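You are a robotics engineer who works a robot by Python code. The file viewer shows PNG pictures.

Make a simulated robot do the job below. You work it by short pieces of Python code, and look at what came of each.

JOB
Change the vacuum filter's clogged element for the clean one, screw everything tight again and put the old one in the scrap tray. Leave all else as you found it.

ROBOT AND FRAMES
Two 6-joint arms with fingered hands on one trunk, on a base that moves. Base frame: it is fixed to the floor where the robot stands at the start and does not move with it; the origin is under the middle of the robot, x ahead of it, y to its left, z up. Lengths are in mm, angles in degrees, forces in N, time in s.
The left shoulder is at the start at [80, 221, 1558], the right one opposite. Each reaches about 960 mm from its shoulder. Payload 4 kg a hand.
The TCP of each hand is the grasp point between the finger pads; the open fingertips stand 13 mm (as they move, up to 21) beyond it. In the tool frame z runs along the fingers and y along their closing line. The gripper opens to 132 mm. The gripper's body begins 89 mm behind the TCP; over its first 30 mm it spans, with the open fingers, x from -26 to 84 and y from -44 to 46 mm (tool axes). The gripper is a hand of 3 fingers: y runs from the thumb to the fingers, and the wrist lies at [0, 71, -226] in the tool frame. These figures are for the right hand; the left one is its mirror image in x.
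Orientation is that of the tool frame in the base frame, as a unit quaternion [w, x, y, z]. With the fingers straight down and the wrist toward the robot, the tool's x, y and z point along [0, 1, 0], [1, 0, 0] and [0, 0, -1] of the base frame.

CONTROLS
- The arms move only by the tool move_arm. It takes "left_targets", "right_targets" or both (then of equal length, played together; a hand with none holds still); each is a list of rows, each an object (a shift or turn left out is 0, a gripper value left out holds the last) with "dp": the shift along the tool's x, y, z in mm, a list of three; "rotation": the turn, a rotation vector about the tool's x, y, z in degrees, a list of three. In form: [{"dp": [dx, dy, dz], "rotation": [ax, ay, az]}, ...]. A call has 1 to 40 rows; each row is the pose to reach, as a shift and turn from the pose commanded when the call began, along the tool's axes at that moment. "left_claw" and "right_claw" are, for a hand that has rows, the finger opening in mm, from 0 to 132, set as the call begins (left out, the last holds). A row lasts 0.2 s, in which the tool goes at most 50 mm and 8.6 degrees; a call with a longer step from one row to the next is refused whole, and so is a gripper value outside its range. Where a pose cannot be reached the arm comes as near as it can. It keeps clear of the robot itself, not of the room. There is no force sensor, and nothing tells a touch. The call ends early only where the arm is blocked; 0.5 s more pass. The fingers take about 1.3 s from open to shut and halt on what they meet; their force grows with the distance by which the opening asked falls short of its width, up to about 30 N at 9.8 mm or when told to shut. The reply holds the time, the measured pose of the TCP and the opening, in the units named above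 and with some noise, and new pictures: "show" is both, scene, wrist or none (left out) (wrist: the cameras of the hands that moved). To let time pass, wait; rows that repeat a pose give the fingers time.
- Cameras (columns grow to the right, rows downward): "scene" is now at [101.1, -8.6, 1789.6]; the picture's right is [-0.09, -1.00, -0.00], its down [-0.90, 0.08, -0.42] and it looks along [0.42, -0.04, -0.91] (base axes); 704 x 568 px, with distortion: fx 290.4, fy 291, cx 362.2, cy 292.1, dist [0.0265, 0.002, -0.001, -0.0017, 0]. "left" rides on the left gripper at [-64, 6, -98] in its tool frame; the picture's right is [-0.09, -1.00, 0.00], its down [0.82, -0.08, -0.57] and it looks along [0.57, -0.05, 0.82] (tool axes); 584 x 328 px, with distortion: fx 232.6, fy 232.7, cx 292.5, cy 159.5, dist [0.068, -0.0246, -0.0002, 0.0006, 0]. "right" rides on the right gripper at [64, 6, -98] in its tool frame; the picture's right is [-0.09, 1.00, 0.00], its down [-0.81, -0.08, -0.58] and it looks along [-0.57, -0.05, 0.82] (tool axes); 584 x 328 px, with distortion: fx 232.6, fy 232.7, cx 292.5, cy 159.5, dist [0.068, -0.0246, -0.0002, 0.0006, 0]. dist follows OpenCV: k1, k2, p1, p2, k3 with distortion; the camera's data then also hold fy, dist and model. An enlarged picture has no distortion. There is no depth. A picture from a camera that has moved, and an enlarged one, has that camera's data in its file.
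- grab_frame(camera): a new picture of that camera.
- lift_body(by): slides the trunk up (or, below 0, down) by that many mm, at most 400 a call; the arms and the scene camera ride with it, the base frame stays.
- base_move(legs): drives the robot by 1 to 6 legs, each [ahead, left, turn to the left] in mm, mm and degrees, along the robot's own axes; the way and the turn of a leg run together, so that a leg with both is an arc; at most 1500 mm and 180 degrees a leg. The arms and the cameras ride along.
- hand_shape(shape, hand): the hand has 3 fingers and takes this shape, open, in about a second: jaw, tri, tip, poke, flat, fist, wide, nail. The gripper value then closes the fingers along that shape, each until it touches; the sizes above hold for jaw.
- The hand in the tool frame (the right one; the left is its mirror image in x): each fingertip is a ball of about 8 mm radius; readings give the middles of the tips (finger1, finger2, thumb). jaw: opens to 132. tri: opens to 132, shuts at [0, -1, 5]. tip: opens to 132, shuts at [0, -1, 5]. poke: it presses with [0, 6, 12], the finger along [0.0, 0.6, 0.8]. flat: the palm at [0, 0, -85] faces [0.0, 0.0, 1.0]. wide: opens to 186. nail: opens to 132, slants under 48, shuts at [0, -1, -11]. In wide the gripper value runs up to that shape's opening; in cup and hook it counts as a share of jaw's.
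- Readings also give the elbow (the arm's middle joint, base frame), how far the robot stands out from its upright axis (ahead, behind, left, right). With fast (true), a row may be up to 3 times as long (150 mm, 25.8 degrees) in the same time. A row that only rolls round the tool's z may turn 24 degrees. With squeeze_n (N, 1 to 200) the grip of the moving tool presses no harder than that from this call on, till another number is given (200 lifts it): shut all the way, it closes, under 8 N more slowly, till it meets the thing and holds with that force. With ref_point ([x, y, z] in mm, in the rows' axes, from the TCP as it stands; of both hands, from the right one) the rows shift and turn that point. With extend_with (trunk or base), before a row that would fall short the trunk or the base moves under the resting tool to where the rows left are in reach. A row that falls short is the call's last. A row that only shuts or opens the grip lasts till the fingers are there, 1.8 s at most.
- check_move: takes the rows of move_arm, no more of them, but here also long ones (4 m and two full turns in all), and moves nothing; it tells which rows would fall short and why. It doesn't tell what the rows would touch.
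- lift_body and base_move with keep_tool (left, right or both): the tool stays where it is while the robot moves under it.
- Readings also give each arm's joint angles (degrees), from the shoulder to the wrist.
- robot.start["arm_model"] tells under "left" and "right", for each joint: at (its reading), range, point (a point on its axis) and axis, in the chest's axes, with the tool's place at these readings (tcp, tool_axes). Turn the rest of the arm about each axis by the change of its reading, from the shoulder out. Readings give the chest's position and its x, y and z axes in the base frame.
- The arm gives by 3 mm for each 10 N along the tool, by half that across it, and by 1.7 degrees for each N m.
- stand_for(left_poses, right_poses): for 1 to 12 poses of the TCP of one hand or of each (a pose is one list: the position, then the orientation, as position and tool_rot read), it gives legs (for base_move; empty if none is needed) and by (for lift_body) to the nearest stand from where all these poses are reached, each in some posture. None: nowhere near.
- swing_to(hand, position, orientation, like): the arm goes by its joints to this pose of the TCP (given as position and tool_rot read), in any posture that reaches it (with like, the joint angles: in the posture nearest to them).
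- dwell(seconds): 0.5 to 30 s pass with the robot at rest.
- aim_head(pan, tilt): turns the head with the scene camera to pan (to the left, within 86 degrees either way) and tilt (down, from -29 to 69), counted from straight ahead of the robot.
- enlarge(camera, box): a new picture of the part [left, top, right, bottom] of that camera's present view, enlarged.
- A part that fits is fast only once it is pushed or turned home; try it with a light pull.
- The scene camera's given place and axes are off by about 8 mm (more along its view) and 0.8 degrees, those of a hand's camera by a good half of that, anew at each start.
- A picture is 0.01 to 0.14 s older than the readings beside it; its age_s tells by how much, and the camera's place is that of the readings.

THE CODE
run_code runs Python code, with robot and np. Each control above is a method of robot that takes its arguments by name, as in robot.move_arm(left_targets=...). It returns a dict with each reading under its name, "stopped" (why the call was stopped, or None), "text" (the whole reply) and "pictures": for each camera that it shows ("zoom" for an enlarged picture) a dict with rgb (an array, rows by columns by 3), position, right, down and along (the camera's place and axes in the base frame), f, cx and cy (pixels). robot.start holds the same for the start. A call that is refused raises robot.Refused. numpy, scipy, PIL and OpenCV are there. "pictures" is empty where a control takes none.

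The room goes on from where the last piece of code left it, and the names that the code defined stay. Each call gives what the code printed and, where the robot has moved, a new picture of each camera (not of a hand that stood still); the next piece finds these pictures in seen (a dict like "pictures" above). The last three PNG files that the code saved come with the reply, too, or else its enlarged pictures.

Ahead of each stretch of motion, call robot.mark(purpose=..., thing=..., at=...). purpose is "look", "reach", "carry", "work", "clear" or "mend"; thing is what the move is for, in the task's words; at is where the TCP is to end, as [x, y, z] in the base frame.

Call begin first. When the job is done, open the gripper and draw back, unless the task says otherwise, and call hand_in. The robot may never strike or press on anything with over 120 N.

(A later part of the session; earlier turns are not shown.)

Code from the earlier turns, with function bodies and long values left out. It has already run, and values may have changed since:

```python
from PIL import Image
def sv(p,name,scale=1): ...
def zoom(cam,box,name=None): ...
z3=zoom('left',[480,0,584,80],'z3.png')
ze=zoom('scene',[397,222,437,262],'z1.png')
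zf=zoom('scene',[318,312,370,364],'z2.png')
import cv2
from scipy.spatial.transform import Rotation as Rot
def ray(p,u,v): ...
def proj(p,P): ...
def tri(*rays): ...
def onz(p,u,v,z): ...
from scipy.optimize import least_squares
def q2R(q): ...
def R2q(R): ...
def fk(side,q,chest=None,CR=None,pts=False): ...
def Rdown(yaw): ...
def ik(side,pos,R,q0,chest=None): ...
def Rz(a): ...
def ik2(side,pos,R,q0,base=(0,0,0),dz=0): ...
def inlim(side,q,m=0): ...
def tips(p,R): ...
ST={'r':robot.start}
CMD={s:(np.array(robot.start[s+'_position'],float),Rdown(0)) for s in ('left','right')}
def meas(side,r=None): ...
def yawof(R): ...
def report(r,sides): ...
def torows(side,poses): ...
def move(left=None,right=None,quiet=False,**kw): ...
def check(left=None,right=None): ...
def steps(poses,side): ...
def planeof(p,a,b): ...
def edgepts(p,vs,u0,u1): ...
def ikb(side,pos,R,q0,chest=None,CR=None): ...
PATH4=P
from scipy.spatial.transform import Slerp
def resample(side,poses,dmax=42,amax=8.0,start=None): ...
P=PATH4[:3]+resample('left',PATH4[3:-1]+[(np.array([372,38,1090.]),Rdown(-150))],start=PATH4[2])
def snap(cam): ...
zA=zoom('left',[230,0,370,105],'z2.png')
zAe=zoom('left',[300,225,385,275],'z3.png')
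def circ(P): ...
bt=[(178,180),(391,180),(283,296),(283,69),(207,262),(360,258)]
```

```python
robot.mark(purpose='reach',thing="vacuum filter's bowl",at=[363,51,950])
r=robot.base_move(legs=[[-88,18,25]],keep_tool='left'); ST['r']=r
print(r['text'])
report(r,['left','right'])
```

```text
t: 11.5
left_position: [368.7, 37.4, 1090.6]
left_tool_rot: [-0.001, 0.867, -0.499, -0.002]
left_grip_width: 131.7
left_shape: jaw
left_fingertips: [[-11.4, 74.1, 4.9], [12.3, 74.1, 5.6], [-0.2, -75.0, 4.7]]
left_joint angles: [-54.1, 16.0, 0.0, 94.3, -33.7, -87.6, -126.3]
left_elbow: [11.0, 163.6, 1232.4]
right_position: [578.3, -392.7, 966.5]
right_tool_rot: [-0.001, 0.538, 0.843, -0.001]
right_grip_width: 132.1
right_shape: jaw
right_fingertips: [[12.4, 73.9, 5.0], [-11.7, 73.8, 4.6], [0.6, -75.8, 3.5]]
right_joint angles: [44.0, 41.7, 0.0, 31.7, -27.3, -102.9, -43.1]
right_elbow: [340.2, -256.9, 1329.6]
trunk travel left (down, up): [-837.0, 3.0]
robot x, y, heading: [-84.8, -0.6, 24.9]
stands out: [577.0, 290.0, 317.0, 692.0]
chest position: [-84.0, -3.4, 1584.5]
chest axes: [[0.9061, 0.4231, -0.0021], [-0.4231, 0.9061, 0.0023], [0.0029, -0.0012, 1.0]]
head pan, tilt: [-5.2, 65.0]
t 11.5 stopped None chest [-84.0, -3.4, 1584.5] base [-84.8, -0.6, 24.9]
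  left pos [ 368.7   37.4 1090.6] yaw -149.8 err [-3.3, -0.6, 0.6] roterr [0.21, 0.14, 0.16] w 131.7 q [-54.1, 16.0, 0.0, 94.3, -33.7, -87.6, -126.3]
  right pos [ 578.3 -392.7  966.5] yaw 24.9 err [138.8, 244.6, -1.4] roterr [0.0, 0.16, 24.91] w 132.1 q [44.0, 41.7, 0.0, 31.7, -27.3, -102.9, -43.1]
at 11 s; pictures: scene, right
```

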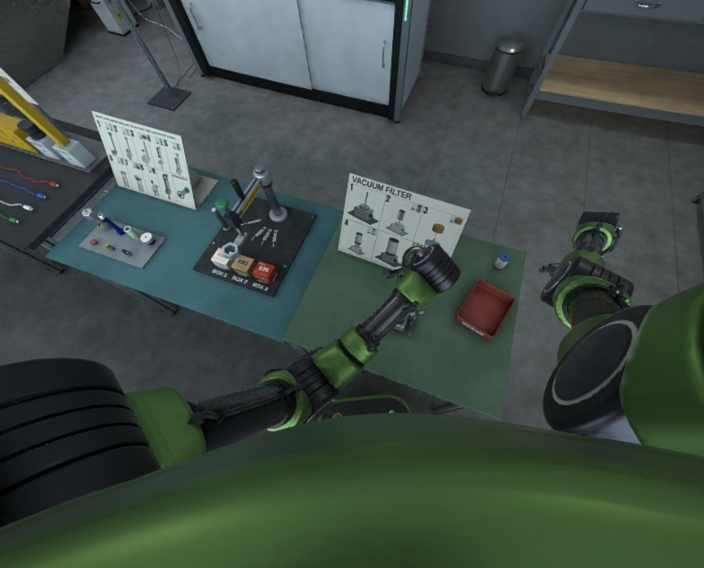

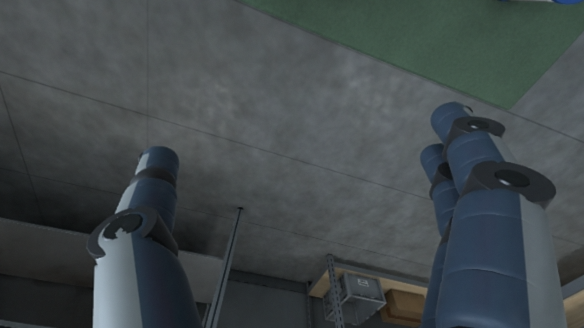

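```python
CMD['left']=(meas('left')[0],Rdown(-149.9)); CMD['right']=(meas('right')[0],Rdown(24.9))
def chest():
    r=ST['r']; return np.array(r['chest position']),np.array(r['chest axes']).T
check(left=[CMD['left']]); print(tips(*CMD['left']))
AX=np.array([363,51.])
for z in (945,950,955):
    P=[(np.r_[AX,1020],Rdown(-170)),(np.r_[AX,z],Rdown(-180))]+[(np.r_[AX,z],Rdown(y)) for y in range(-160,141,20)]
    check(left=P)
    q=ST['r']['left_joint angles']
    for p,R in P:
        q,e=ikb('left',p,R,q,*chest())
        if z==950 or abs(yawof(R)+20)<1: print(z,round(yawof(R)),q,round(e,1))
zB=zoom('left',[230,0,370,105],'z2.png'); zB['tcp']=meas('left')
print(onz(zB,429,33,835),onz(zA,429,33,835))
```

```text
every row is in reach
left fingertips at the last pose, as now bent (base frame): [[299.0, 12.0, 1087.0], [311.0, -9.0, 1086.0], [434.0, 76.0, 1088.0]]
[array([ 298.7,   10.7, 1085.6]), array([ 310.7,  -10.1, 1085.6]), array([ 433.6,   75. , 1086.6])]
left hand would fall short: row 13, 14, 15, 16, 17, 18 (row 13: joint 6 at its end (1 is at the shoulder); short by 1.0 mm and 124.0 degrees; another posture of the arm reaches the last pose; with extend_with the robot looks for a place from which the rows are in reach)
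left fingertips at the last pose, as now bent (base frame): [[314.0, 109.0, 941.0], [298.0, 91.0, 941.0], [420.0, 5.0, 942.0]]
945 -20 [ -45.7   39.2    0.    31.6    0.6 -110.9    0.7] 0.0
left hand would fall short: row 13, 14, 15, 16, 17, 18 (row 13: joint 6 at its end (1 is at the shoulder); short by 1.0 mm and 124.0 degrees; another posture of the arm reaches the last pose; with extend_with the robot looks for a place from which the rows are in reach)
left fingertips at the last pose, as now bent (base frame): [[314.0, 109.0, 946.0], [298.0, 91.0, 946.0], [420.0, 5.0, 947.0]]
950 -170 [ -50.5   10.2    0.    89.9  -23.7  -67.6 -141.9] 0.0
950 -180 [ -49.1    9.6    0.    79.   -19.1  -52.8 -149.2] 0.0
950 -160 [ -51.7   12.     0.    76.   -31.8  -62.  -124.7] 0.0
950 -140 [ -53.3   15.5    0.    71.1  -38.4  -73.6 -104.8] 0.0
950 -120 [-53.9  19.9   0.   64.8 -40.1 -85.2 -87.5] 0.0
950 -100 [-53.4  24.6   0.   57.5 -37.7 -95.5 -70.8] 0.0
950 -80 [ -52.2   29.4    0.    49.8  -31.7 -103.8  -53.7] 0.0
950 -60 [ -50.4   33.8    0.    42.3  -22.7 -109.2  -35.8] 0.0
950 -40 [ -48.2   37.1    0.    36.4  -11.5 -111.9  -17.5] 0.0
950 -20 [ -45.7   38.3    0.    34.2    0.6 -112.5    0.7] 0.0
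950 0 [ -43.3   36.9    0.    36.8   12.6 -111.8   18.9] 0.0
950 20 [ -41.1   33.5    0.    42.8   23.7 -108.9   37.2] 0.0
950 40 [ -39.3   29.1    0.    50.4   32.5 -103.2   55.1] 0.0
950 60 [-38.2  24.2   0.   58.1  38.2 -94.8  72.1] 0.0
950 80 [-37.8  19.5   0.   65.3  40.3 -84.3  88.8] 0.0
950 100 [-38.5  15.2   0.   71.5  38.3 -72.6 106.3] 0.0
950 120 [-40.2  11.7   0.   76.2  31.3 -61.2 126.4] 0.0
950 140 [-42.8   9.5   0.   79.2  18.  -52.2 151.4] 0.0
left hand would fall short: row 13, 14, 15, 16, 17, 18 (row 13: joint 6 at its end (1 is at the shoulder); short by 1.0 mm and 124.0 degrees; another posture of the arm reaches the last pose; with extend_with the robot looks for a place from which the rows are in reach)
left fingertips at the last pose, as now bent (base frame): [[314.0, 109.0, 951.0], [298.0, 91.0, 951.0], [420.0, 4.0, 952.0]]
955 -20 [ -45.7   37.6    0.    36.5    0.6 -114.1    0.7] 0.0
[395.3 112.5 835. ] [395.8 110.9 835. ]
at 11 s; pictures: scene, z2.png
```

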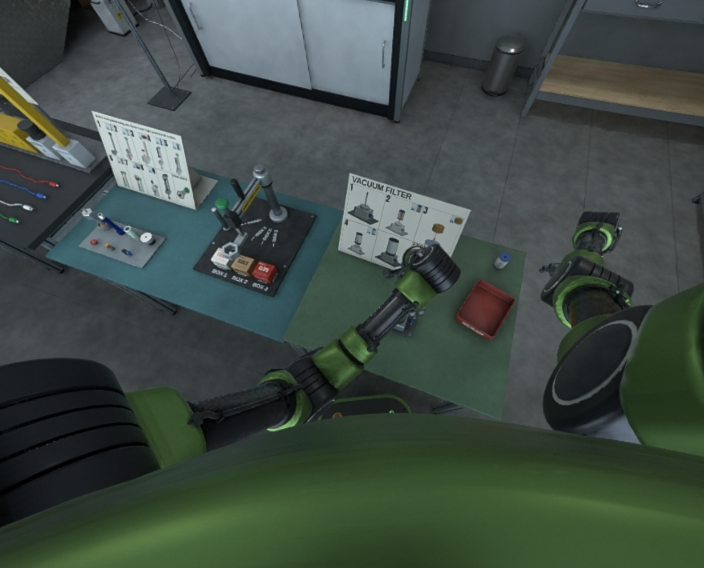

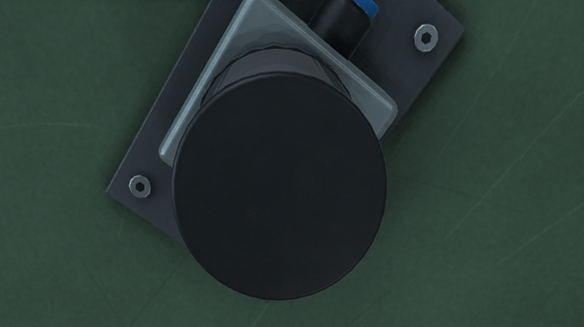

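```python
def torows(side,poses):
    p0,R0=CMD[side]; out=[]; prev=np.zeros(3)
    for p,R in poses:
        v=Rot.from_matrix(R0.T@R).as_rotvec(degrees=True); n=np.linalg.norm(v)
        if n>1e-6:
            c=[v/n*(n+360*k) for k in (-1,0,1)]
            v=min(c,key=lambda w:np.linalg.norm(w-prev))
        prev=v
        out.append({'dp':[float(x) for x in R0.T@(np.array(p)-p0)],'rotation':[float(x) for x in v]})
    return out
for z in (935,940,945,950,955,960):
    P=[(np.r_[AX,1020],Rdown(-170)),(np.r_[AX,z],Rdown(-185))]+[(np.r_[AX,z],Rdown(y)) for y in range(-175,146,20)]
    print(z); check(left=P)
print(onz(zB,426,37,835),onz(zA,429,33,835),onz(zB,140,186,835),onz(zA,142,183,835))
```

```text
935
every row is in reach
left fingertips at the last pose, as now bent (base frame): [[309.0, 105.0, 931.0], [295.0, 85.0, 931.0], [424.0, 10.0, 932.0]]
940
every row is in reach
left fingertips at the last pose, as now bent (base frame): [[309.0, 105.0, 936.0], [295.0, 85.0, 936.0], [424.0, 10.0, 937.0]]
945
every row is in reach
left fingertips at the last pose, as now bent (base frame): [[309.0, 105.0, 941.0], [295.0, 85.0, 941.0], [424.0, 10.0, 942.0]]
950
every row is in reach
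left fingertips at the last pose, as now bent (base frame): [[309.0, 105.0, 946.0], [295.0, 85.0, 946.0], [424.0, 10.0, 947.0]]
955
every row is in reach
left fingertips at the last pose, as now bent (base frame): [[309.0, 105.0, 951.0], [295.0, 85.0, 951.0], [424.0, 10.0, 952.0]]
960
left hand would fall short: row 11, 12 (row 11: joint 5 at its end (1 is at the shoulder); short by 2.0 mm and 20.0 degrees; another posture of the arm reaches the last pose; with extend_with the robot looks for a place from which the rows are in reach)
left fingertips at the last pose, as now bent (base frame): [[309.0, 105.0, 956.0], [295.0, 85.0, 956.0], [424.0, 10.0, 957.0]]
[395.2 110.7 835. ] [395.8 110.9 835. ] [330.2  -5.6 835. ] [330.5  -4.9 835. ]
at 11 s; pictures: scene
```

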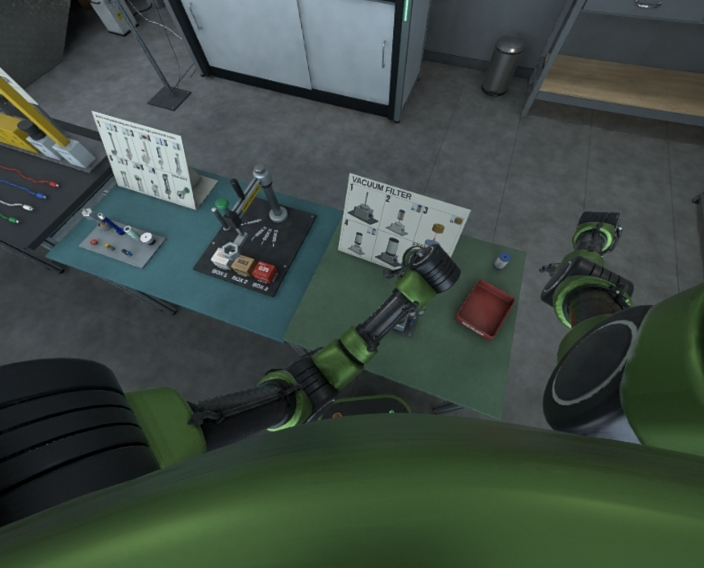

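```python
def sm(s): return s*s*(3-2*s)
def line(side,p1,yaw0,yaw1,n,via=None,ease=True,p0=None):
    p0=CMD[side][0] if p0 is None else np.array(p0,float); p1=np.array(p1,float); out=[]
    for i in range(1,n+1):
        s=i/n; s=0.5*s+0.5*sm(s) if ease else s
        p=p0+(p1-p0)*s if via is None else (1-s)**2*p0+2*s*(1-s)*np.array(via,float)+s*s*p1
        out.append((p,Rdown(yaw0+(yaw1-yaw0)*s)))
    return out
PL=line('left',[363,51,1005],-149.9,-185,12)
PR=line('right',[350,-195,1020],24.9,158,12,via=[540,-340,980])
print(steps(PR,'right'))
r=check(left=PL,right=PR)
q=ST['r']['right_joint angles']
for p,R in PR:
    q,e=ikb('right',p,R,q,*chest()); print(q,round(e,1),fk('right',q,*chest(),pts=True)[3])
if r['text'].startswith('every'):
    robot.mark(purpose='reach',thing="vacuum filter's bowl",at=[363,51,950])
    try:
        r=move(left=PL,right=PR,left_claw=100)
    except robot.Refused as e: print('refused',e)
```

```text
[(7.3, 6.9), (11.2, 9.2), (15.6, 11.0), (20.4, 12.4), (25.3, 13.3), (29.9, 13.8), (33.7, 13.8), (36.2, 13.3), (36.9, 12.4), (35.3, 11.0), (31.3, 9.2), (24.5, 6.9)]
right hand would fall short: row 12 (row 12: the arm would meet the robot's body; short by 15.0 mm and 4.0 degrees; no clear posture reaches the last pose from here; it does with the base -71.0 mm ahead and 71.0 to the left; it does with the tool turned by [-14.0, -6.0, 0.0] degrees about the base axes; with extend_with the robot looks for a place from which the rows are in reach)
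left fingertips at the last pose, as now bent (base frame): [[290.0, 71.0, 1001.0], [288.0, 47.0, 1001.0], [438.0, 46.0, 1002.0]]
right fingertips at the last pose, as now bent (base frame): [[274.0, -178.0, 1019.0], [283.0, -155.0, 1019.0], [417.0, -222.0, 1020.0]]
[  43.    38.8    0.    36.6  -30.2 -102.1  -49. ] 0.0 [ 328.2 -251.1 1316.3]
[  41.7   33.3    0.    46.8  -33.8 -102.   -58.2] 0.0 [ 303.8 -237.7 1291.9]
[  40.3   27.3    0.    57.2  -37.1 -100.1  -68.7] 0.0 [ 275.  -223.5 1268.9]
[ 38.6  21.    0.   67.7 -39.4 -96.7 -79.9] 0.0 [ 241.4 -209.5 1248.1]
[ 37.   14.4   0.   78.  -40.1 -92.1 -91.2] 0.0 [ 203.4 -196.3 1230.8]
[  35.3    7.5    0.    87.8  -39.2  -86.7 -102.5] 0.0 [ 161.8 -184.9 1217.8]
[  33.6    0.6    0.    97.   -36.6  -81.1 -113.4] 0.0 [ 118.1 -175.7 1210. ]
[  32.    -6.1    0.   105.2  -32.8  -75.7 -123.9] 0.0 [  74.3 -169.2 1207.6]
[  30.2  -12.5    0.   112.2  -28.2  -70.8 -133.7] 0.0 [  32.5 -165.4 1210.2]
[  28.4  -18.3    0.   117.9  -23.5  -66.8 -142.5] 0.0 [  -5.1 -164.6 1216.5]
[  26.5  -23.2    0.   122.3  -19.3  -63.7 -149.6] 0.0 [ -36.4 -166.5 1224.8]
[  24.7  -26.9    0.   125.3  -16.2  -61.6 -154.8] 0.0 [ -59.4 -170.2 1232.8]
at 11 s; pictures: scene
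```

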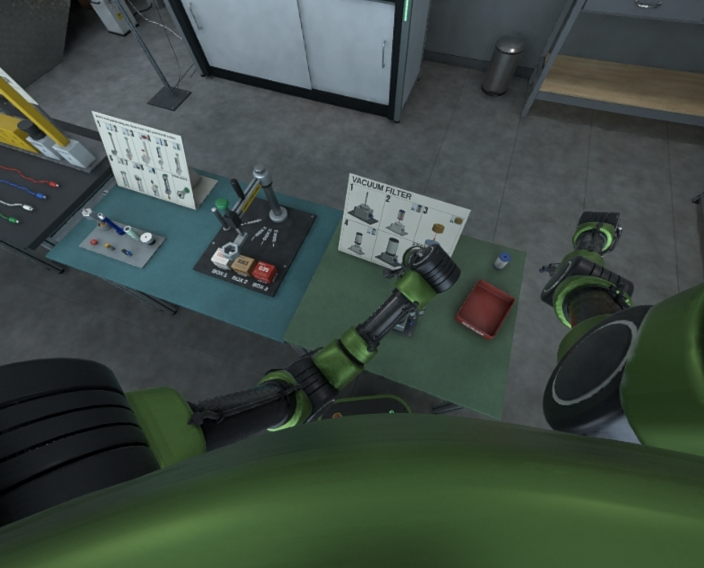

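```python
PR=line('right',[510,-185,1015],24.9,-145,14,via=[600,-400,930])
print(steps(PR,'right'))
q=ST['r']['right_joint angles']
for p,R in PR:
    q,e=ikb('right',p,R,q,*chest()); print(p,q,round(e,1))
check(right=PR)
for y in (-60,-80,-100,-120):
    print(y); check(right=PR+[(np.array([363,51,1010.]),Rdown(y)),(np.array([363,51,915.]),Rdown(y))])
def campose(side,p,R,base=None):
    sx=1 if side=='right' else -1
    b=dict(robot.start['pictures'][side]); p0,R0=meas(side,robot.start)
    o={k:b[k] for k in ('f','fy','cx','cy','dist')}
    o['position']=p+R@R0.T@(b['position']-p0)
    for k in ('right','down','along'): o[k]=R@R0.T@b[k]
    return o
c=campose('right',*PR[-1]); print([proj(c,[363,51,z]) for z in (835,880,940,972,1010)])
```

```text
[(3.4, 7.3), (3.6, 9.5), (4.1, 11.4), (6.0, 12.9), (9.3, 14.0), (13.4, 14.7), (17.8, 15.1), (22.0, 15.1), (25.6, 14.7), (28.1, 14.0), (29.1, 12.9), (28.4, 11.4), (25.7, 9.5), (20.8, 7.3)]
[ 580.  -392.9  963.6] [ 44.5  51.    0.   12.2 -23.  -96.1 -32.7] 1.6
[ 581.5 -392.   960.5] [ 45.4  51.    0.   12.2 -18.  -97.8 -25.2] 6.9
[ 582.4 -389.   957.7] [ 46.3  51.    0.   12.2 -11.6 -99.3 -16. ] 10.8
[ 582.3 -383.2  955.9] [  47.2   50.9    0.    12.2   -4.  -100.4   -5.3] 12.0
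[ 580.6 -374.   955.6] [  48.1   50.7    0.    12.2    4.6 -100.7    6.5] 9.2
[ 577.3 -361.1  957. ] [  48.7   50.4    0.    12.2   13.6 -100.    19.1] 1.7
[ 572.1 -344.4  960.4] [  49.    38.1    0.    36.6   23.3 -107.4   36.5] 0.0
[ 565.1 -324.2  965.6] [  48.8   30.1    0.    51.4   31.5 -106.5   53.7] 0.0
[ 556.6 -301.1  972.6] [  47.9   23.     0.    63.9   37.2 -102.1   70.1] 0.0
[ 547. -276.  981.] [ 46.2  16.6   0.   74.8  39.8 -95.7  85.4] 0.0
[ 536.8 -250.3  990.1] [ 43.6  10.9   0.   84.1  39.4 -88.6  99.5] 0.0
[ 526.7 -225.4  999.3] [ 40.4   6.1   0.   91.7  36.7 -81.8 112.7] 0.0
[ 517.5 -203.1 1007.9] [ 36.8   2.4   0.   97.5  32.3 -76.2 124.8] 0.0
[ 510. -185. 1015.] [ 33.5  -0.1   0.  101.6  27.6 -72.3 134.9] 0.0
right hand would fall short: row 2, 3, 4, 5, 6 (row 2: the arm is stretched; short by 4.0 mm and 5.0 degrees; another posture of the arm reaches the last pose; with extend_with the robot looks for a place from which the rows are in reach)
right fingertips at the last pose, as now bent (base frame): [[454.0, -236.0, 1013.0], [440.0, -217.0, 1013.0], [569.0, -141.0, 1014.0]]
-60
right hand would fall short: row 2, 3, 4, 5, 6, 15, 16 (row 2: the arm is stretched; short by 4.0 mm and 5.0 degrees; no clear posture reaches the last pose from here; it does with the base 71.0 mm ahead and 71.0 to the left; it does with the tool turned by [13.0, 8.0, 0.0] degrees about the base axes; with extend_with the robot looks for a place from which the rows are in reach)
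right fingertips at the last pose, as now bent (base frame): [[407.0, -6.0, 914.0], [386.0, -18.0, 914.0], [322.0, 117.0, 915.0]]
-80
right hand would fall short: row 2, 3, 4, 5, 6, 15, 16 (row 2: the arm is stretched; short by 4.0 mm and 5.0 degrees; no clear posture reaches the last pose from here; it does with the base 71.0 mm ahead and 71.0 to the left; it does with the tool turned by [15.0, 3.0, 0.0] degrees about the base axes; with extend_with the robot looks for a place from which the rows are in reach)
right fingertips at the last pose, as now bent (base frame): [[384.0, -19.0, 914.0], [361.0, -23.0, 914.0], [347.0, 126.0, 915.0]]
-100
right hand would fall short: row 2, 3, 4, 5, 6, 15, 16 (row 2: the arm is stretched; short by 4.0 mm and 5.0 degrees; no clear posture reaches the last pose from here; it does with the base 100.0 mm ahead and 0.0 to the left; it does with the tool turned by [3.0, 15.0, 0.0] degrees about the base axes; with extend_with the robot looks for a place from which the rows are in reach)
right fingertips at the last pose, as now bent (base frame): [[359.0, -23.0, 914.0], [335.0, -19.0, 914.0], [373.0, 126.0, 915.0]]
-120
right hand would fall short: row 2, 3, 4, 5, 6, 15, 16 (row 2: the arm is stretched; short by 4.0 mm and 5.0 degrees; no clear posture reaches the last pose from here; it does with the base 100.0 mm ahead and 0.0 to the left; it does with the tool turned by [7.0, 13.0, 0.0] degrees about the base axes; with extend_with the robot looks for a place from which the rows are in reach)
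right fingertips at the last pose, as now bent (base frame): [[333.0, -18.0, 914.0], [312.0, -6.0, 914.0], [397.0, 117.0, 915.0]]
[array([298.3, 225.7]), array([298.9, 247.9]), array([299.9, 285.7]), array([300.6, 311.2]), array([301.6, 348.1])]
at 11 s; pictures: scene
```

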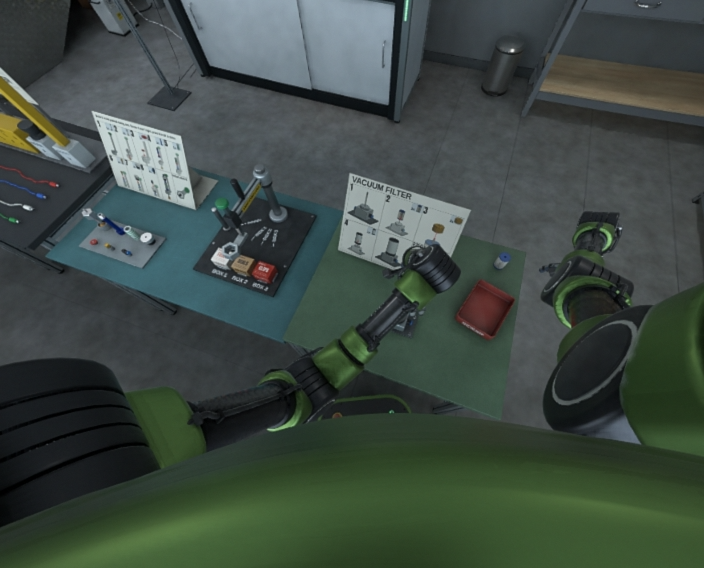

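```python
PRn=line('right',[510,-185,1020],24.9,-145,14,via=[555,-375,950])
q=ST['r']['right_joint angles']
for p,R in PRn:
    q,e=ikb('right',p,R,q,*chest()); print(p,q,round(e,1))
def chk(**k):
    a={s+'_targets':torows(s,v) for s,v in k.items()}
    return robot.check_move(**a)['text'].split('\n')[0]
print(chk(right=PRn))
PRp=line('right',[440,-200,1020],24.9,140,12,via=[540,-340,980])
print(chk(right=PRp))
for y in (-30,-50,-70,-90,-110):
    print(y,chk(right=PRn+[(np.array([363,51,1010.]),Rdown(y)),(np.array([363,51,915.]),Rdown(y))]))
for y in (100,120,140,160,180):
    print(y,chk(right=PRp+[(np.array([363,51,1010.]),Rdown(y)),(np.array([363,51,915.]),Rdown(y))]))
```

```text
[ 576.3 -390.9  965.2] [  44.5   46.9    0.    20.7  -23.3 -100.6  -34.5] 0.0
[ 573.5 -387.5  964.1] [ 45.2  51.    0.   12.2 -18.  -99.1 -25.3] 0.5
[ 570.  -382.1  963.4] [  46.1   50.9    0.    12.2  -11.6 -101.4  -16. ] 0.9
[ 565.8 -374.   963.6] [  47.    47.     0.    20.2   -3.9 -107.1   -5.5] 0.0
[ 560.9 -363.1  964.9] [  47.8   41.4    0.    31.2    5.1 -112.4    7.7] 0.0
[ 555.5 -349.   967.6] [  48.5   35.9    0.    41.8   15.  -114.9   23.2] 0.0
[ 549.6 -331.9  971.6] [  48.8   30.2    0.    52.3   24.6 -114.4   40.1] 0.0
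[ 543.3 -312.1  977.1] [  48.6   24.4    0.    62.6   32.6 -111.    57. ] 0.0
[ 536.9 -290.1  983.7] [  47.6   18.7    0.    72.2   37.8 -105.1   72.9] 0.0
[ 530.5 -266.9  991.2] [ 45.8  13.4   0.   81.   40.  -97.8  87.5] 0.0
[ 524.4 -243.4  999.1] [ 43.3   8.7   0.   88.5  39.4 -90.1 101.1] 0.0
[ 518.7 -221.  1007. ] [ 40.1   4.8   0.   94.6  36.5 -82.9 113.9] 0.0
[ 513.8 -201.  1014.1] [ 36.6   1.9   0.   99.2  32.1 -77.1 125.5] 0.0
[ 510. -185. 1020.] [ 33.5  -0.1   0.  102.4  27.5 -73.  135.3] 0.0
right hand would fall short: row 6, 7, 8 (row 6: joint 5 at its end (1 is at the shoulder); short by 8.0 mm and 7.0 degrees; another posture of the arm reaches the last pose; with extend_with the robot looks for a place from which the rows are in reach)
every row is in reach
-30 right hand would fall short: row 6, 7, 8, 15, 16 (row 6: joint 5 at its end (1 is at the shoulder); short by 8.0 mm and 7.0 degrees; no clear posture reaches the last pose from here; it does with the base 71.0 mm ahead and 71.0 to the left; it does with the tool turned by [7.0, 13.0, 0.0] degrees about the base axes; with extend_with the robot looks for a place from which the rows are in reach)
-50 right hand would fall short: row 6, 7, 8, 15, 16 (row 6: joint 5 at its end (1 is at the shoulder); short by 8.0 mm and 7.0 degrees; no clear posture reaches the last pose from here; it does with the base 71.0 mm ahead and 71.0 to the left; it does with the tool turned by [11.0, 10.0, 0.0] degrees about the base axes; with extend_with the robot looks for a place from which the rows are in reach)
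-70 right hand would fall short: row 6, 7, 8, 15, 16 (row 6: joint 5 at its end (1 is at the shoulder); short by 8.0 mm and 7.0 degrees; no clear posture reaches the last pose from here; it does with the base 71.0 mm ahead and 71.0 to the left; it does with the tool turned by [14.0, 5.0, 0.0] degrees about the base axes; with extend_with the robot looks for a place from which the rows are in reach)
-90 right hand would fall short: row 6, 7, 8, 15, 16 (row 6: joint 5 at its end (1 is at the shoulder); short by 8.0 mm and 7.0 degrees; no clear posture reaches the last pose from here; it does with the base 71.0 mm ahead and 71.0 to the left; it does with the tool turned by [15.0, 0.0, 0.0] degrees about the base axes; with extend_with the robot looks for a place from which the rows are in reach)
-110 right hand would fall short: row 6, 7, 8, 15, 16 (row 6: joint 5 at its end (1 is at the shoulder); short by 8.0 mm and 7.0 degrees; no clear posture reaches the last pose from here; it does with the base 100.0 mm ahead and 0.0 to the left; it does with the tool turned by [5.0, 14.0, 0.0] degrees about the base axes; with extend_with the robot looks for a place from which the rows are in reach)
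100 right hand would fall short: row 13, 14 (row 13: the arm would meet the other arm; short by 164.0 mm and 25.0 degrees; no clear posture reaches the last pose from here; it does with the base 100.0 mm ahead and 0.0 to the left; it does with the tool turned by [3.0, -15.0, 0.0] degrees about the base axes; with extend_with the robot looks for a place from which the rows are in reach)
120 right hand would fall short: row 13, 14 (row 13: the arm would meet the other arm; short by 161.0 mm and 12.0 degrees; another posture of the arm reaches the last pose; with extend_with the robot looks for a place from which the rows are in reach)
140 right hand would fall short: row 13, 14 (row 13: the arm would meet the other arm; short by 158.0 mm and 0.0 degrees; another posture of the arm reaches the last pose; with extend_with the robot looks for a place from which the rows are in reach)
160 right hand would fall short: row 13, 14 (row 13: the arm would meet the other arm; short by 150.0 mm and 11.0 degrees; no clear posture reaches the last pose from here; it does with the base 100.0 mm ahead and 0.0 to the left; it does with the tool turned by [-5.0, -14.0, 0.0] degrees about the base axes; with extend_with the robot looks for a place from which the rows are in reach)
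180 right hand would fall short: row 13, 14 (row 13: the arm would meet the other arm; short by 139.0 mm and 21.0 degrees; no clear posture reaches the last pose from here; it does with the base 100.0 mm ahead and 0.0 to the left; it does with the tool turned by [-11.0, -11.0, 0.0] degrees about the base axes; with extend_with the robot looks for a place from which the rows are in reach)
at 11 s; pictures: scene
```

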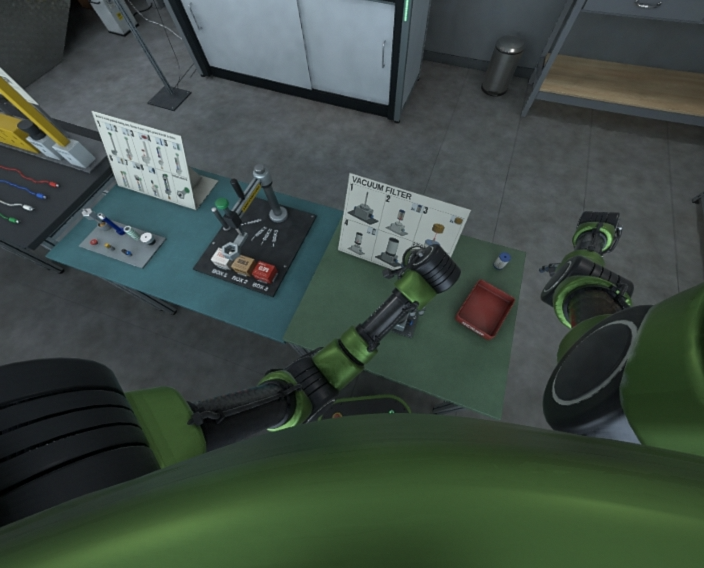

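```python
def chk(**k):
    n=max(len(v) for v in k.values())
    a={s+'_targets':torows(s,list(v)+[v[-1]]*(n-len(v))) for s,v in k.items()}
    return robot.check_move(**a)['text'].split('\n')[0][:330]
LA=[(np.array([330,290,1040.]),Rdown(-150))]
pts_=[(576,-391,963),(573,-388,958),(569,-384,954),(565,-378,952),(561,-371,952),(557,-361,954),(552,-346,958),(546,-326,965),(540,-300,975),(533,-272,987),(526,-245,998),(519,-220,1008),(514,-200,1015),(510,-185,1020)]
PRn=[(np.array(p,float),R) for p,(_,R) in zip(pts_,PRn)]
q=ST['r']['right_joint angles']
for p,R in PRn:
    q,e=ikb('right',p,R,q,*chest()); print(p,q,round(e,1))
print(chk(right=PRn))
for y in (-50,-70,-90,-110):
    print(y,chk(left=LA,right=PRn+[(np.array([363,51,1020.]),Rdown(y)),(np.array([363,51,915.]),Rdown(y))]))
for y in (100,120,140,160,180):
    print(y,chk(left=LA,right=PRp+[(np.array([363,51,1020.]),Rdown(y)),(np.array([363,51,915.]),Rdown(y))]))
```

```text
[ 576. -391.  963.] [ 44.5  48.    0.   18.  -23.2 -99.1 -33.9] 0.0
[ 573. -388.  958.] [ 45.3  50.5   0.   12.2 -18.  -98.2 -25.1] 2.6
[ 569. -384.  954.] [  46.3   50.2    0.    12.2  -11.7 -100.   -16. ] 4.2
[ 565. -378.  952.] [  47.4   50.     0.    12.2   -4.1 -101.3   -5.5] 3.5
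[ 561. -371.  952.] [  48.5   48.8    0.    14.3    4.3 -102.9    6.2] 0.0
[ 557. -361.  954.] [  49.5   39.8    0.    32.3   13.7 -109.7   20.7] 0.0
[ 552. -346.  958.] [  50.    33.1    0.    45.    23.2 -110.9   37. ] 0.0
[ 546. -326.  965.] [  49.8   26.5    0.    57.2   31.5 -108.9   54. ] 0.0
[ 540. -300.  975.] [  48.5   20.1    0.    68.8   37.3 -104.    70.8] 0.0
[ 533. -272.  987.] [ 46.3  14.1   0.   79.3  39.9 -97.4  86.5] 0.0
[ 526. -245.  998.] [ 43.4   9.    0.   87.9  39.4 -90.  100.9] 0.0
[ 519. -220. 1008.] [ 39.9   4.8   0.   94.8  36.4 -83.  114.1] 0.0
[ 514. -200. 1015.] [ 36.5   1.9   0.   99.3  32.1 -77.1 125.7] 0.0
[ 510. -185. 1020.] [ 33.5  -0.1   0.  102.4  27.5 -73.  135.3] 0.0
every row is in reach
-50 right hand would fall short: row 4 (row 4: the arm is stretched; short by 7.0 mm and 12.0 degrees; no clear posture reaches the last pose from here; it does with the base 71.0 mm ahead and 71.0 to the left; it does with the tool turned by [11.0, 10.0, 0.0] degrees about the base axes; with extend_with the robot looks for a place
-70 right hand would fall short: row 4 (row 4: the arm is stretched; short by 7.0 mm and 12.0 degrees; no clear posture reaches the last pose from here; it does with the base 71.0 mm ahead and 71.0 to the left; it does with the tool turned by [14.0, 5.0, 0.0] degrees about the base axes; with extend_with the robot looks for a place 
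-90 right hand would fall short: row 4 (row 4: the arm is stretched; short by 7.0 mm and 12.0 degrees; no clear posture reaches the last pose from here; it does with the base 71.0 mm ahead and 71.0 to the left; it does with the tool turned by [15.0, 0.0, 0.0] degrees about the base axes; with extend_with the robot looks for a place 
-110 right hand would fall short: row 4 (row 4: the arm is stretched; short by 7.0 mm and 12.0 degrees; no clear posture reaches the last pose from here; it does with the base 100.0 mm ahead and 0.0 to the left; it does with the tool turned by [5.0, 14.0, 0.0] degrees about the base axes; with extend_with the robot looks for a place 
100 right hand would fall short: row 13, 14 (row 13: joint 5 at its end (1 is at the shoulder); short by 48.0 mm and 8.0 degrees; no clear posture reaches the last pose from here; it does with the base 100.0 mm ahead and 0.0 to the left; it does with the tool turned by [3.0, -15.0, 0.0] degrees about the base axes; with extend_with 
120 every row is in reach
140 every row is in reach
160 every row is in reach
180 every row is in reach
at 11 s; pictures: scene
```

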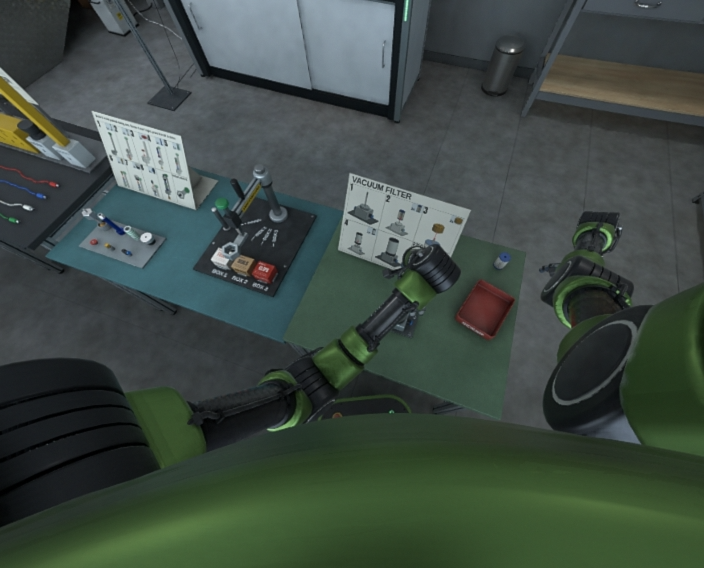

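```python
for pos,y in [((380,-195,1020),160),((385,-195,1020),165),((400,-195,1020),165),((400,-195,1030),168),((390,-190,1035),165),((385,-185,1030),165)]:
    PR=line('right',pos,24.9,y,12,via=[540,-340,980])
    q=ST['r']['right_joint angles']
    for p,R in PR: q,e=ikb('right',p,R,q,*chest())
    c=campose('right',*PR[-1])
    print(pos,y,q,[proj(c,[363,51,z]) for z in (835,940,972)],chk(right=PR,left=PL))
```

```text
(380, -195, 1020) 160 [  25.3  -22.1    0.   122.2  -14.2  -62.5 -158.1] [array([364.5, 198.9]), array([385.8, 257.3]), array([395.1, 282.8])] every row is in reach
(385, -195, 1020) 165 [  26.7  -21.6    0.   121.9   -9.8  -61.4 -165.1] [array([355. , 202.2]), array([373.2, 260.7]), array([381.2, 286.1])] every row is in reach
(400, -195, 1020) 165 [  26.6  -19.2    0.   120.1   -9.8  -62.1 -165.1] [array([363.9, 200.1]), array([385. , 258.5]), array([394.2, 284. ])] every row is in reach
(400, -195, 1030) 168 [  27.5  -19.2    0.   121.8   -7.   -63.2 -169.5] [array([355.1, 198.4]), array([372.8, 254. ]), array([380.4, 278. ])] every row is in reach
(390, -190, 1035) 165 [  25.5  -20.6    0.   123.6  -10.4  -64.4 -164.3] [array([355.3, 193.3]), array([373. , 247.5]), array([380.7, 270.7])] every row is in reach
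(385, -185, 1030) 165 [  24.4  -21.5    0.   123.4  -11.3  -63.5 -162.8] [array([352.5, 194. ]), array([369.7, 249.4]), array([377.2, 273.4])] every row is in reach
at 11 s; pictures: scene
```

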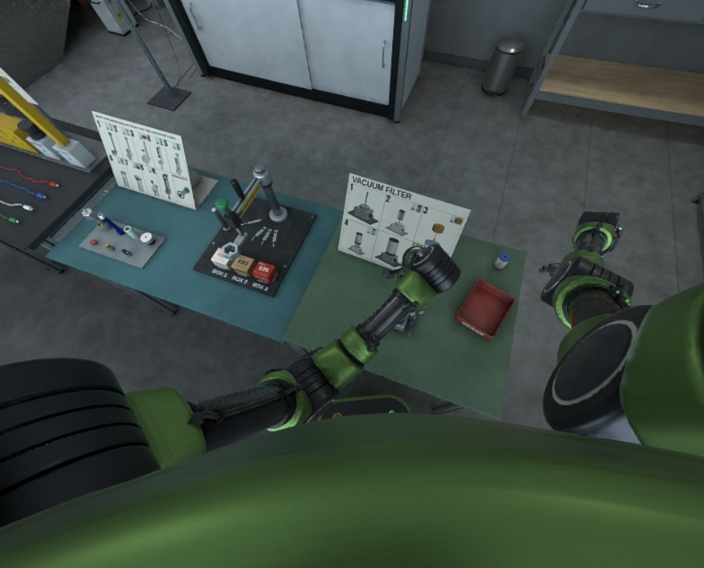

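```python
PR=line('right',[385,-195,1018],24.9,165,12,via=[540,-340,980])
print(chk(left=PL,right=PR))
robot.mark(purpose='reach',thing="vacuum filter's bowl (left hand); clogged element (right hand waits beside it)",at=[363,51,950])
try:
    r=move(left=PL,right=PR,left_claw=100)
except robot.Refused as e:
    print('refused',e)
```

```text
every row is in reach
refused row 2 steps farther than a row can; nothing moved
at 11 s; pictures: scene
```

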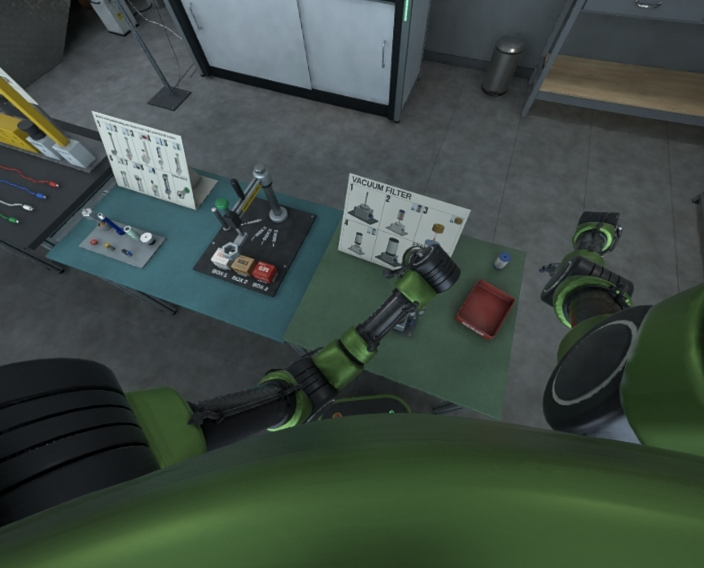

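```python
PR=resample('right',PR,amax=8.4)
PL=line('left',[363,51,1005],-149.9,-185,len(PR))
print(len(PR),chk(left=PL,right=PR))
r=move(left=PL,right=PR,left_claw=100)
VC=snap('left'); VRr=snap('right')
zC=zoom('left',[190,0,400,160],'z1.png'); zC['tcp']=meas('left')
zR=zoom('right',[310,170,440,320],'z2.png'); zR['tcp']=meas('right')
```

```text
17 every row is in reach
t 15.5 stopped None chest [-86.0, -1.8, 1585.5] base [-84.7, -0.6, 24.9]
  left pos [ 363.1   52.6 1005.2] yaw 175.4 err [0.1, 1.6, 0.2] roterr [0.1, 0.4, 0.38] w 102.0 q [-48.6, 8.6, 0.0, 89.9, -13.8, -60.9, -158.5]
  right pos [ 383.4 -195.  1021.4] yaw 165.0 err [-1.6, 0.0, 3.4] roterr [0.09, 0.07, 0.05] w 132.1 q [27.2, -22.3, 0.0, 122.5, -9.3, -61.3, -165.5]
at 16 s; pictures: scene, right, left, z1.png, z2.png
```

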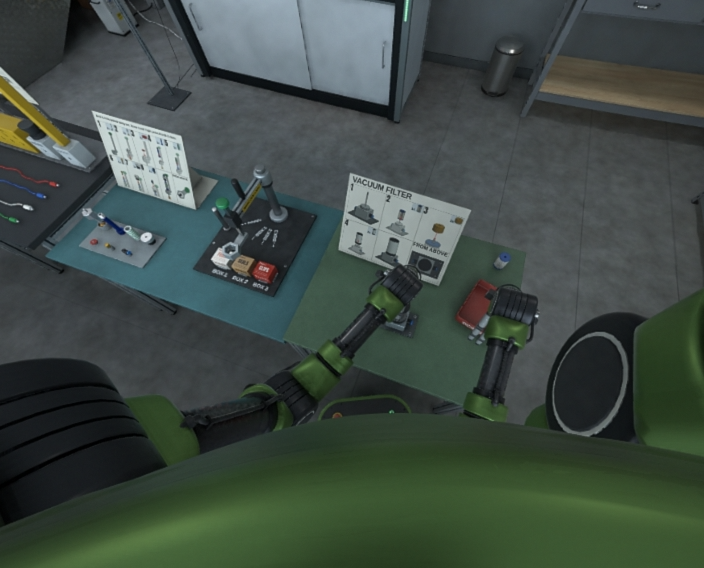

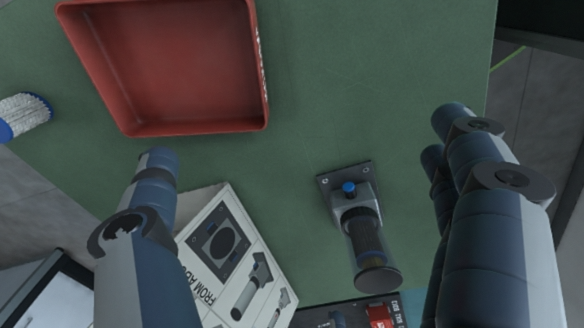

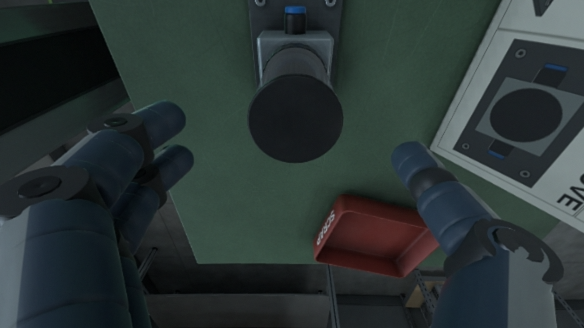

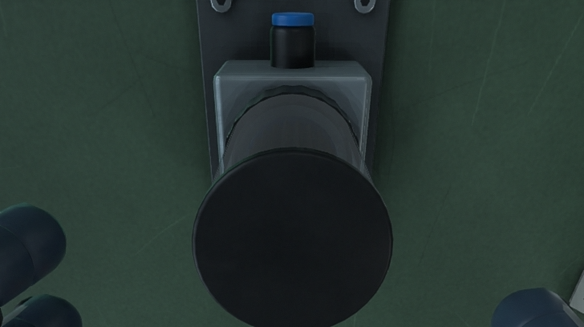

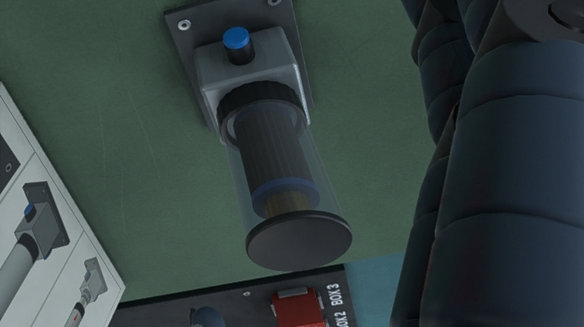

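```python
zC2=zoom('left',[230,50,362,172],'z1.png'); zC2['tcp']=meas('left')
zR2=zoom('right',[305,152,385,200],'z2.png'); zR2['tcp']=meas('right')
zR3=zoom('right',[335,235,415,300],'z3.png'); zR3['tcp']=meas('right')
```

```text
at 16 s; pictures: z1.png, z2.png, z3.png
```

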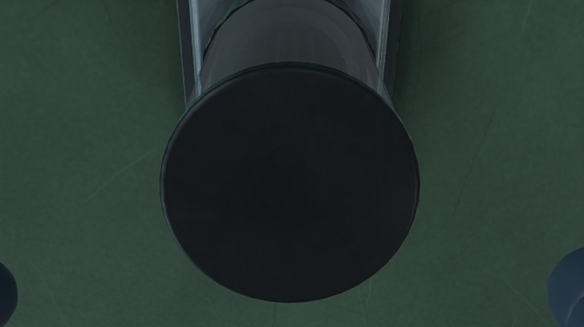

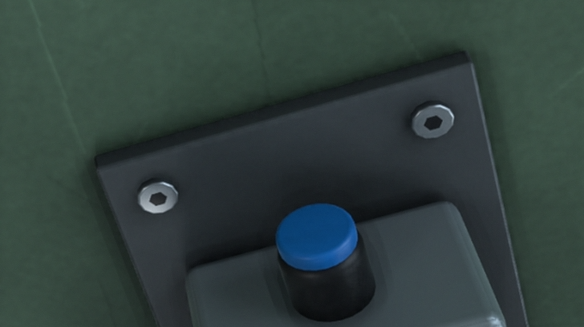

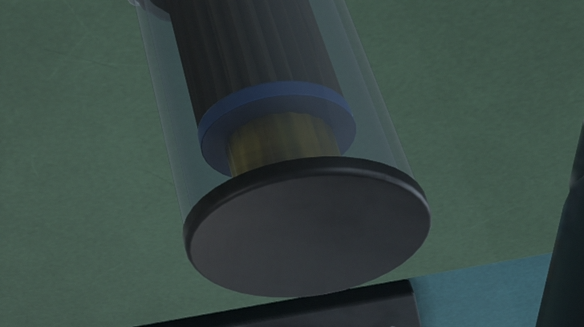

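```python
from scipy.ndimage import map_coordinates
def corr(p,x):
    # x: shift (right,down,along) mm, rotvec deg in camera axes
    C=np.c_[p['right'],p['down'],p['along']]
    u,_,vt=np.linalg.svd(C); C=u@vt
    o={k:v for k,v in p.items()}
    o['position']=np.array(p['position'])+C@x[:3]
    C2=C@Rot.from_rotvec(x[3:],degrees=True).as_matrix()
    o['right'],o['down'],o['along']=C2.T
    return o
def edges_on(p,cen,ab,angs,w=10,chan=lambda a:a[...,1]-0.3*a[...,0]-0.3*a[...,2],sign=1,rot=0):
    g=cv2.GaussianBlur(chan(p['rgb'].astype(float)),(0,0),1.0); out=[]
    cr,sr=np.cos(np.radians(rot)),np.sin(np.radians(rot)); M=np.array([[cr,-sr],[sr,cr]])
    for a in np.radians(angs):
        c=np.array(cen)+M@[ab[0]*np.cos(a),ab[1]*np.sin(a)]; n=M@np.array([np.cos(a)/ab[0],np.sin(a)/ab[1]]); n/=np.linalg.norm(n)
        t=np.arange(-w,w,0.25); v=map_coordinates(g,[c[1]+t*n[1],c[0]+t*n[0]],order=3,mode='nearest')
        k=np.argmax(sign*np.gradient(v)); out.append(c+t[k]*n)
    return np.array(out)
eA=edges_on(zA,(284.5,182),(107,114),np.arange(-10,125,10))
eB=edges_on(zB,(279.5,186),(107,114),np.arange(-10,125,10))
eC=edges_on(zC2,(290,185),(128,117),np.arange(10,171,10))
eR=edges_on(zR3,(308,233),(124,62),np.arange(10,171,10),rot=-8)
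def draw(p,pts,name,more=None):
    im=p['rgb'].copy()
    im=np.clip(im.astype(float)*1.6,0,255).astype(np.uint8)
    for u,v in pts: cv2.circle(im,(int(round(u)),int(round(v))),2,(255,0,0),-1)
    if more is not None:
        for u,v in more: cv2.circle(im,(int(round(u)),int(round(v))),1,(255,255,0),-1)
    if name: Image.fromarray(im).save(name)
    return im
Image.fromarray(np.vstack([draw(zA,eA,None),draw(zC2,eC,None),draw(zR3,eR,None)])).save('z1.png')
# screws: FL,NL,FR,NR
SC=dict(FL=(1,1),NL=(-1,1),FR=(1,-1),NR=(-1,-1))
obs=[('left',z3,'FL',(273,205),1),('left',z3,'NL',(483,230),2),('left',zA,'FL',(429,33),1),('left',zA,'NR',(142,183),1),('left',zB,'FL',(426,37),1),('left',zB,'NR',(140,186),1),
('left',zC,'NL',(221,1),2),('left',zC,'FL',(365,2),2),
('right',zR2,'FR',(158,198),1),('right',zR2,'NR',(433,122),1),
('scene',zf,'FL',(149,237),1),('scene',zf,'NL',(156,447),1),('scene',zf,'FR',(519,205),1),('scene',zf,'NR',(538,413),1)]
eS=edges_on(zf,(303,186),(108,104),np.arange(190,351,15))
cobs=[('left',zA,eA),('left',zB,eB),('left',zC2,eC),('right',zR3,eR),('scene',zf,eS)]
pics={}
for o in obs+cobs: pics.setdefault(tuple(o[1]['position']),len(pics))
def unpack(x): return dict(left=x[0:6],right=x[6:12],scene=x[12:18]),x[18:26],x[26:].reshape(-1,6)
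def res(x):
    cal,g,nz=unpack(x); cx,cy,zs,a,b,th,zt,rb=g; out=[]
    for cam,p,k,uv,s in obs:
        P=np.array([cx,cy,zs])+Rz(th)@[a*SC[k][0],b*SC[k][1],0]
        c=corr(p,cal[cam]+nz[pics[tuple(p['position'])]])
        out+=list((proj(c,P)-uv)/s)
    for cam,p,E in cobs:
        c=corr(p,cal[cam]+nz[pics[tuple(p['position'])]])
        out+=[(np.linalg.norm(onz(c,u,v,zt)[:2]-[cx,cy])-rb)/0.35 for u,v in E]
    for cam,(s1,s2) in dict(left=(2.7,0.3),right=(2.7,0.3),scene=(6,0.5)).items(): out+=list(cal[cam][:3]/s1)+list(cal[cam][3:]/s2)
    out+=list((nz/[.25,.25,.25,.06,.06,.06]).ravel())
    return np.array(out)
x0=np.r_[np.zeros(18),363,51,835,33,58,0,972,29,np.zeros(6*len(pics))]
s=least_squares(res,x0,loss='soft_l1'); cal,g,nz=unpack(s.x)
sd=np.sqrt(np.diag(np.linalg.inv(s.jac.T@s.jac)))
np.set_printoptions(precision=2,suppress=True)
print(cal,g,sd[:26],s.cost,res(s.x)[:28])
```

```text
{'left': array([-0.31, -1.13,  2.3 , -0.44, -0.11,  0.07]), 'right': array([-1.86,  0.76, -4.3 ,  0.14,  0.01,  0.04]), 'scene': array([-3.21,  5.76, -0.53,  0.16, -0.79, -0.01])} [364.31  49.86 831.96  32.84  57.84   0.05 970.77  29.08] [0.96 1.74 2.35 0.15 0.14 0.18 1.68 2.37 2.78 0.29 0.23 0.19 2.35 2.77
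 4.65 0.17 0.16 0.24 0.89 0.63 3.35 0.21 0.33 0.24 2.98 0.23] 26.697949733903265 [-0.39  0.42  0.33 -1.67  0.09  0.22  0.48 -0.23 -0.31  2.25  0.37  0.04
  0.03 -0.37 -0.24 -0.25  0.2   0.47  0.03 -0.4  -0.41  0.28 -0.2  -0.18
  0.95 -0.23 -0.2  -0.23]
at 16 s; pictures: z1.png
```

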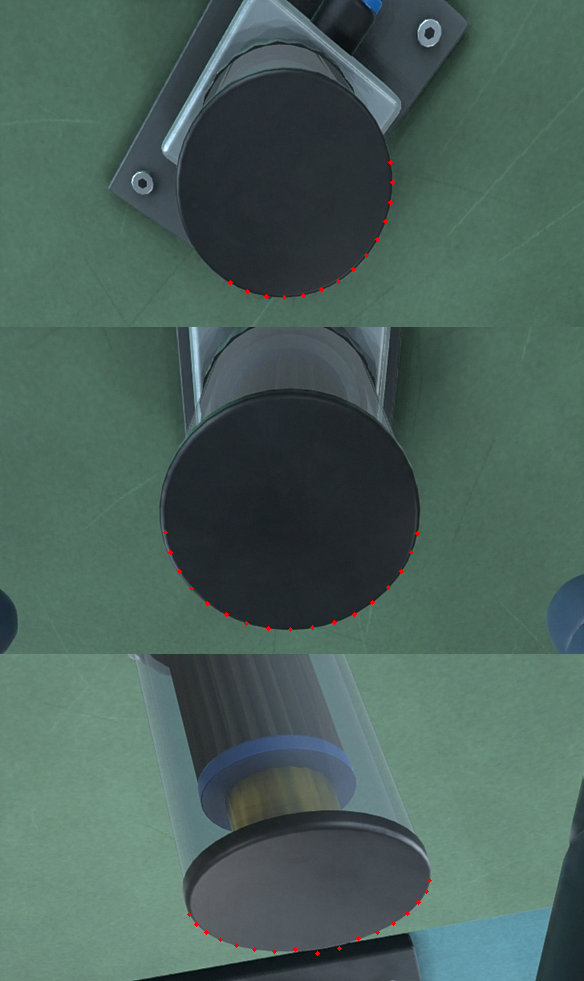

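```python
CAL=cal; AX=np.array([364.3,49.9])
def sync(side):
    CMD[side]=meas(side)
sync('left'); sync('right')
p0=CMD['left'][0]
P=[(np.r_[p0[:2]+(AX-p0[:2])*min(1,s*1.5),1005+(950-1005)*s],Rdown(-185)) for s in (0.2,0.5,0.8,1)]
robot.mark(purpose='reach',thing="vacuum filter's bowl",at=[364,50,950])
r=move(left=P,left_claw=84)
def hold(side,n=1): return [CMD[side]]*n
def tipfit(side,r=None):
    r=r or ST['r']; T=np.array(r[side+'_fingertips']); c,rad,_=circ(T); p,R=meas(side,r)
    print('   tips',T.tolist(),'ctr tool',c,'r-8',round(rad-8,2),'ctr base',(p+R@np.r_[c,T[:,2].mean()]))
print(r['left_fingertips'])
VD=snap('left')
e=meas('left')[0][:2]-AX
if np.linalg.norm(e)<2.5:
    r=move(left=hold('left'),left_claw=0,squeeze_n=10); tipfit('left')
```

```text
t 16.9 stopped None chest [-86.2, -1.8, 1585.5] base [-84.7, -0.6, 24.9]
  left pos [364.   49.8 950.6] yaw 174.7 err [-0.3, -0.1, 0.6] roterr [0.32, -0.18, -0.27] w 82.0 q [-48.9, 9.2, 0.0, 79.6, -15.7, -51.3, -155.8]
[[-11.4, 47.4, 6.4], [11.8, 48.5, 5.6], [0.0, -48.8, 5.3]]
t 19.6 stopped None chest [-85.9, -1.8, 1585.5] base [-84.7, -0.6, 24.9]
  left pos [363.9  49.8 950.1] yaw 174.7 err [-0.4, -0.1, 0.1] roterr [0.24, -0.09, -0.27] w 52.2 q [-48.9, 9.2, 0.0, 79.6, -15.6, -51.3, -155.9]
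   tips [[-11.9, 32.5, 4.9], [12.0, 32.5, 4.5], [0.6, -36.1, 3.8]] ctr tool [ 0.05 -0.76] r-8 27.34 ctr base [364.66  49.7  945.7 ]
at 20 s; pictures: scene, left
```

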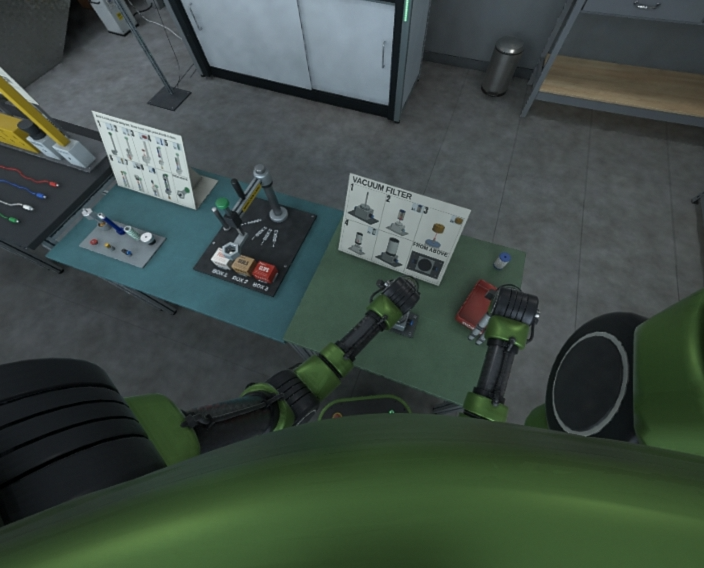

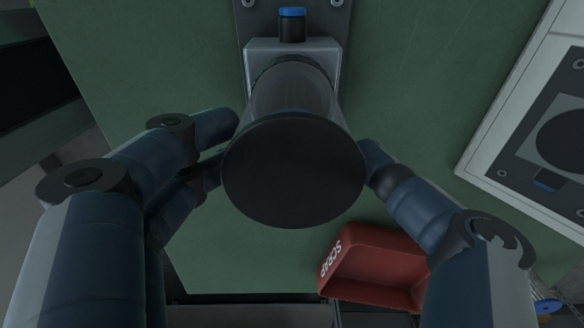

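```python
def zz(cam,box,name=None):
    p=zoom(cam,box,name); p['tcp']=meas(cam) if cam!='scene' else None; return p
def stack(ps,name,gain=1.6,horiz=False):
    ims=[np.clip(p['rgb'].astype(float)*gain,0,255).astype(np.uint8) for p in ps]
    Image.fromarray(np.hstack(ims) if horiz else np.vstack(ims)).save(name)
BL=[240,40,350,102]; BR=[320,195,420,300]
a0=zz('left',BL); b0=zz('right',BR)
AX=np.array([364.5,49.8])
robot.mark(purpose='work',thing="vacuum filter's bowl: unscrew",at=[364,50,950])
c=CMD['left'][0]
P=[(c,Rdown(y)) for y in (-185,-185,-181,-174,-166,-158,-148)]
r=move(left=P,left_claw=0,squeeze_n=200); tipfit('left')
a1=zz('left',BL); b1=zz('right',BR)
stack([a0,a1],'z1.png',2.2); stack([b0,b1],'z2.png',2)
```

```text
t 21.5 stopped None chest [-86.0, -2.0, 1585.5] base [-84.7, -0.5, 24.9]
  left pos [364.3  50.  950.4] yaw -148.3 err [0.0, 0.1, 0.4] roterr [0.3, -0.17, -0.31] w 51.3 q [-53.2, 13.9, 0.0, 73.2, -36.9, -68.9, -112.1]
   tips [[-11.9, 32.5, 4.9], [12.0, 32.5, 4.5], [0.1, -34.1, 2.5]] ctr tool [0.05 0.27] r-8 26.37 ctr base [364.11  49.84 946.43]
at 21 s; pictures: scene, left, z1.png, z2.png
```

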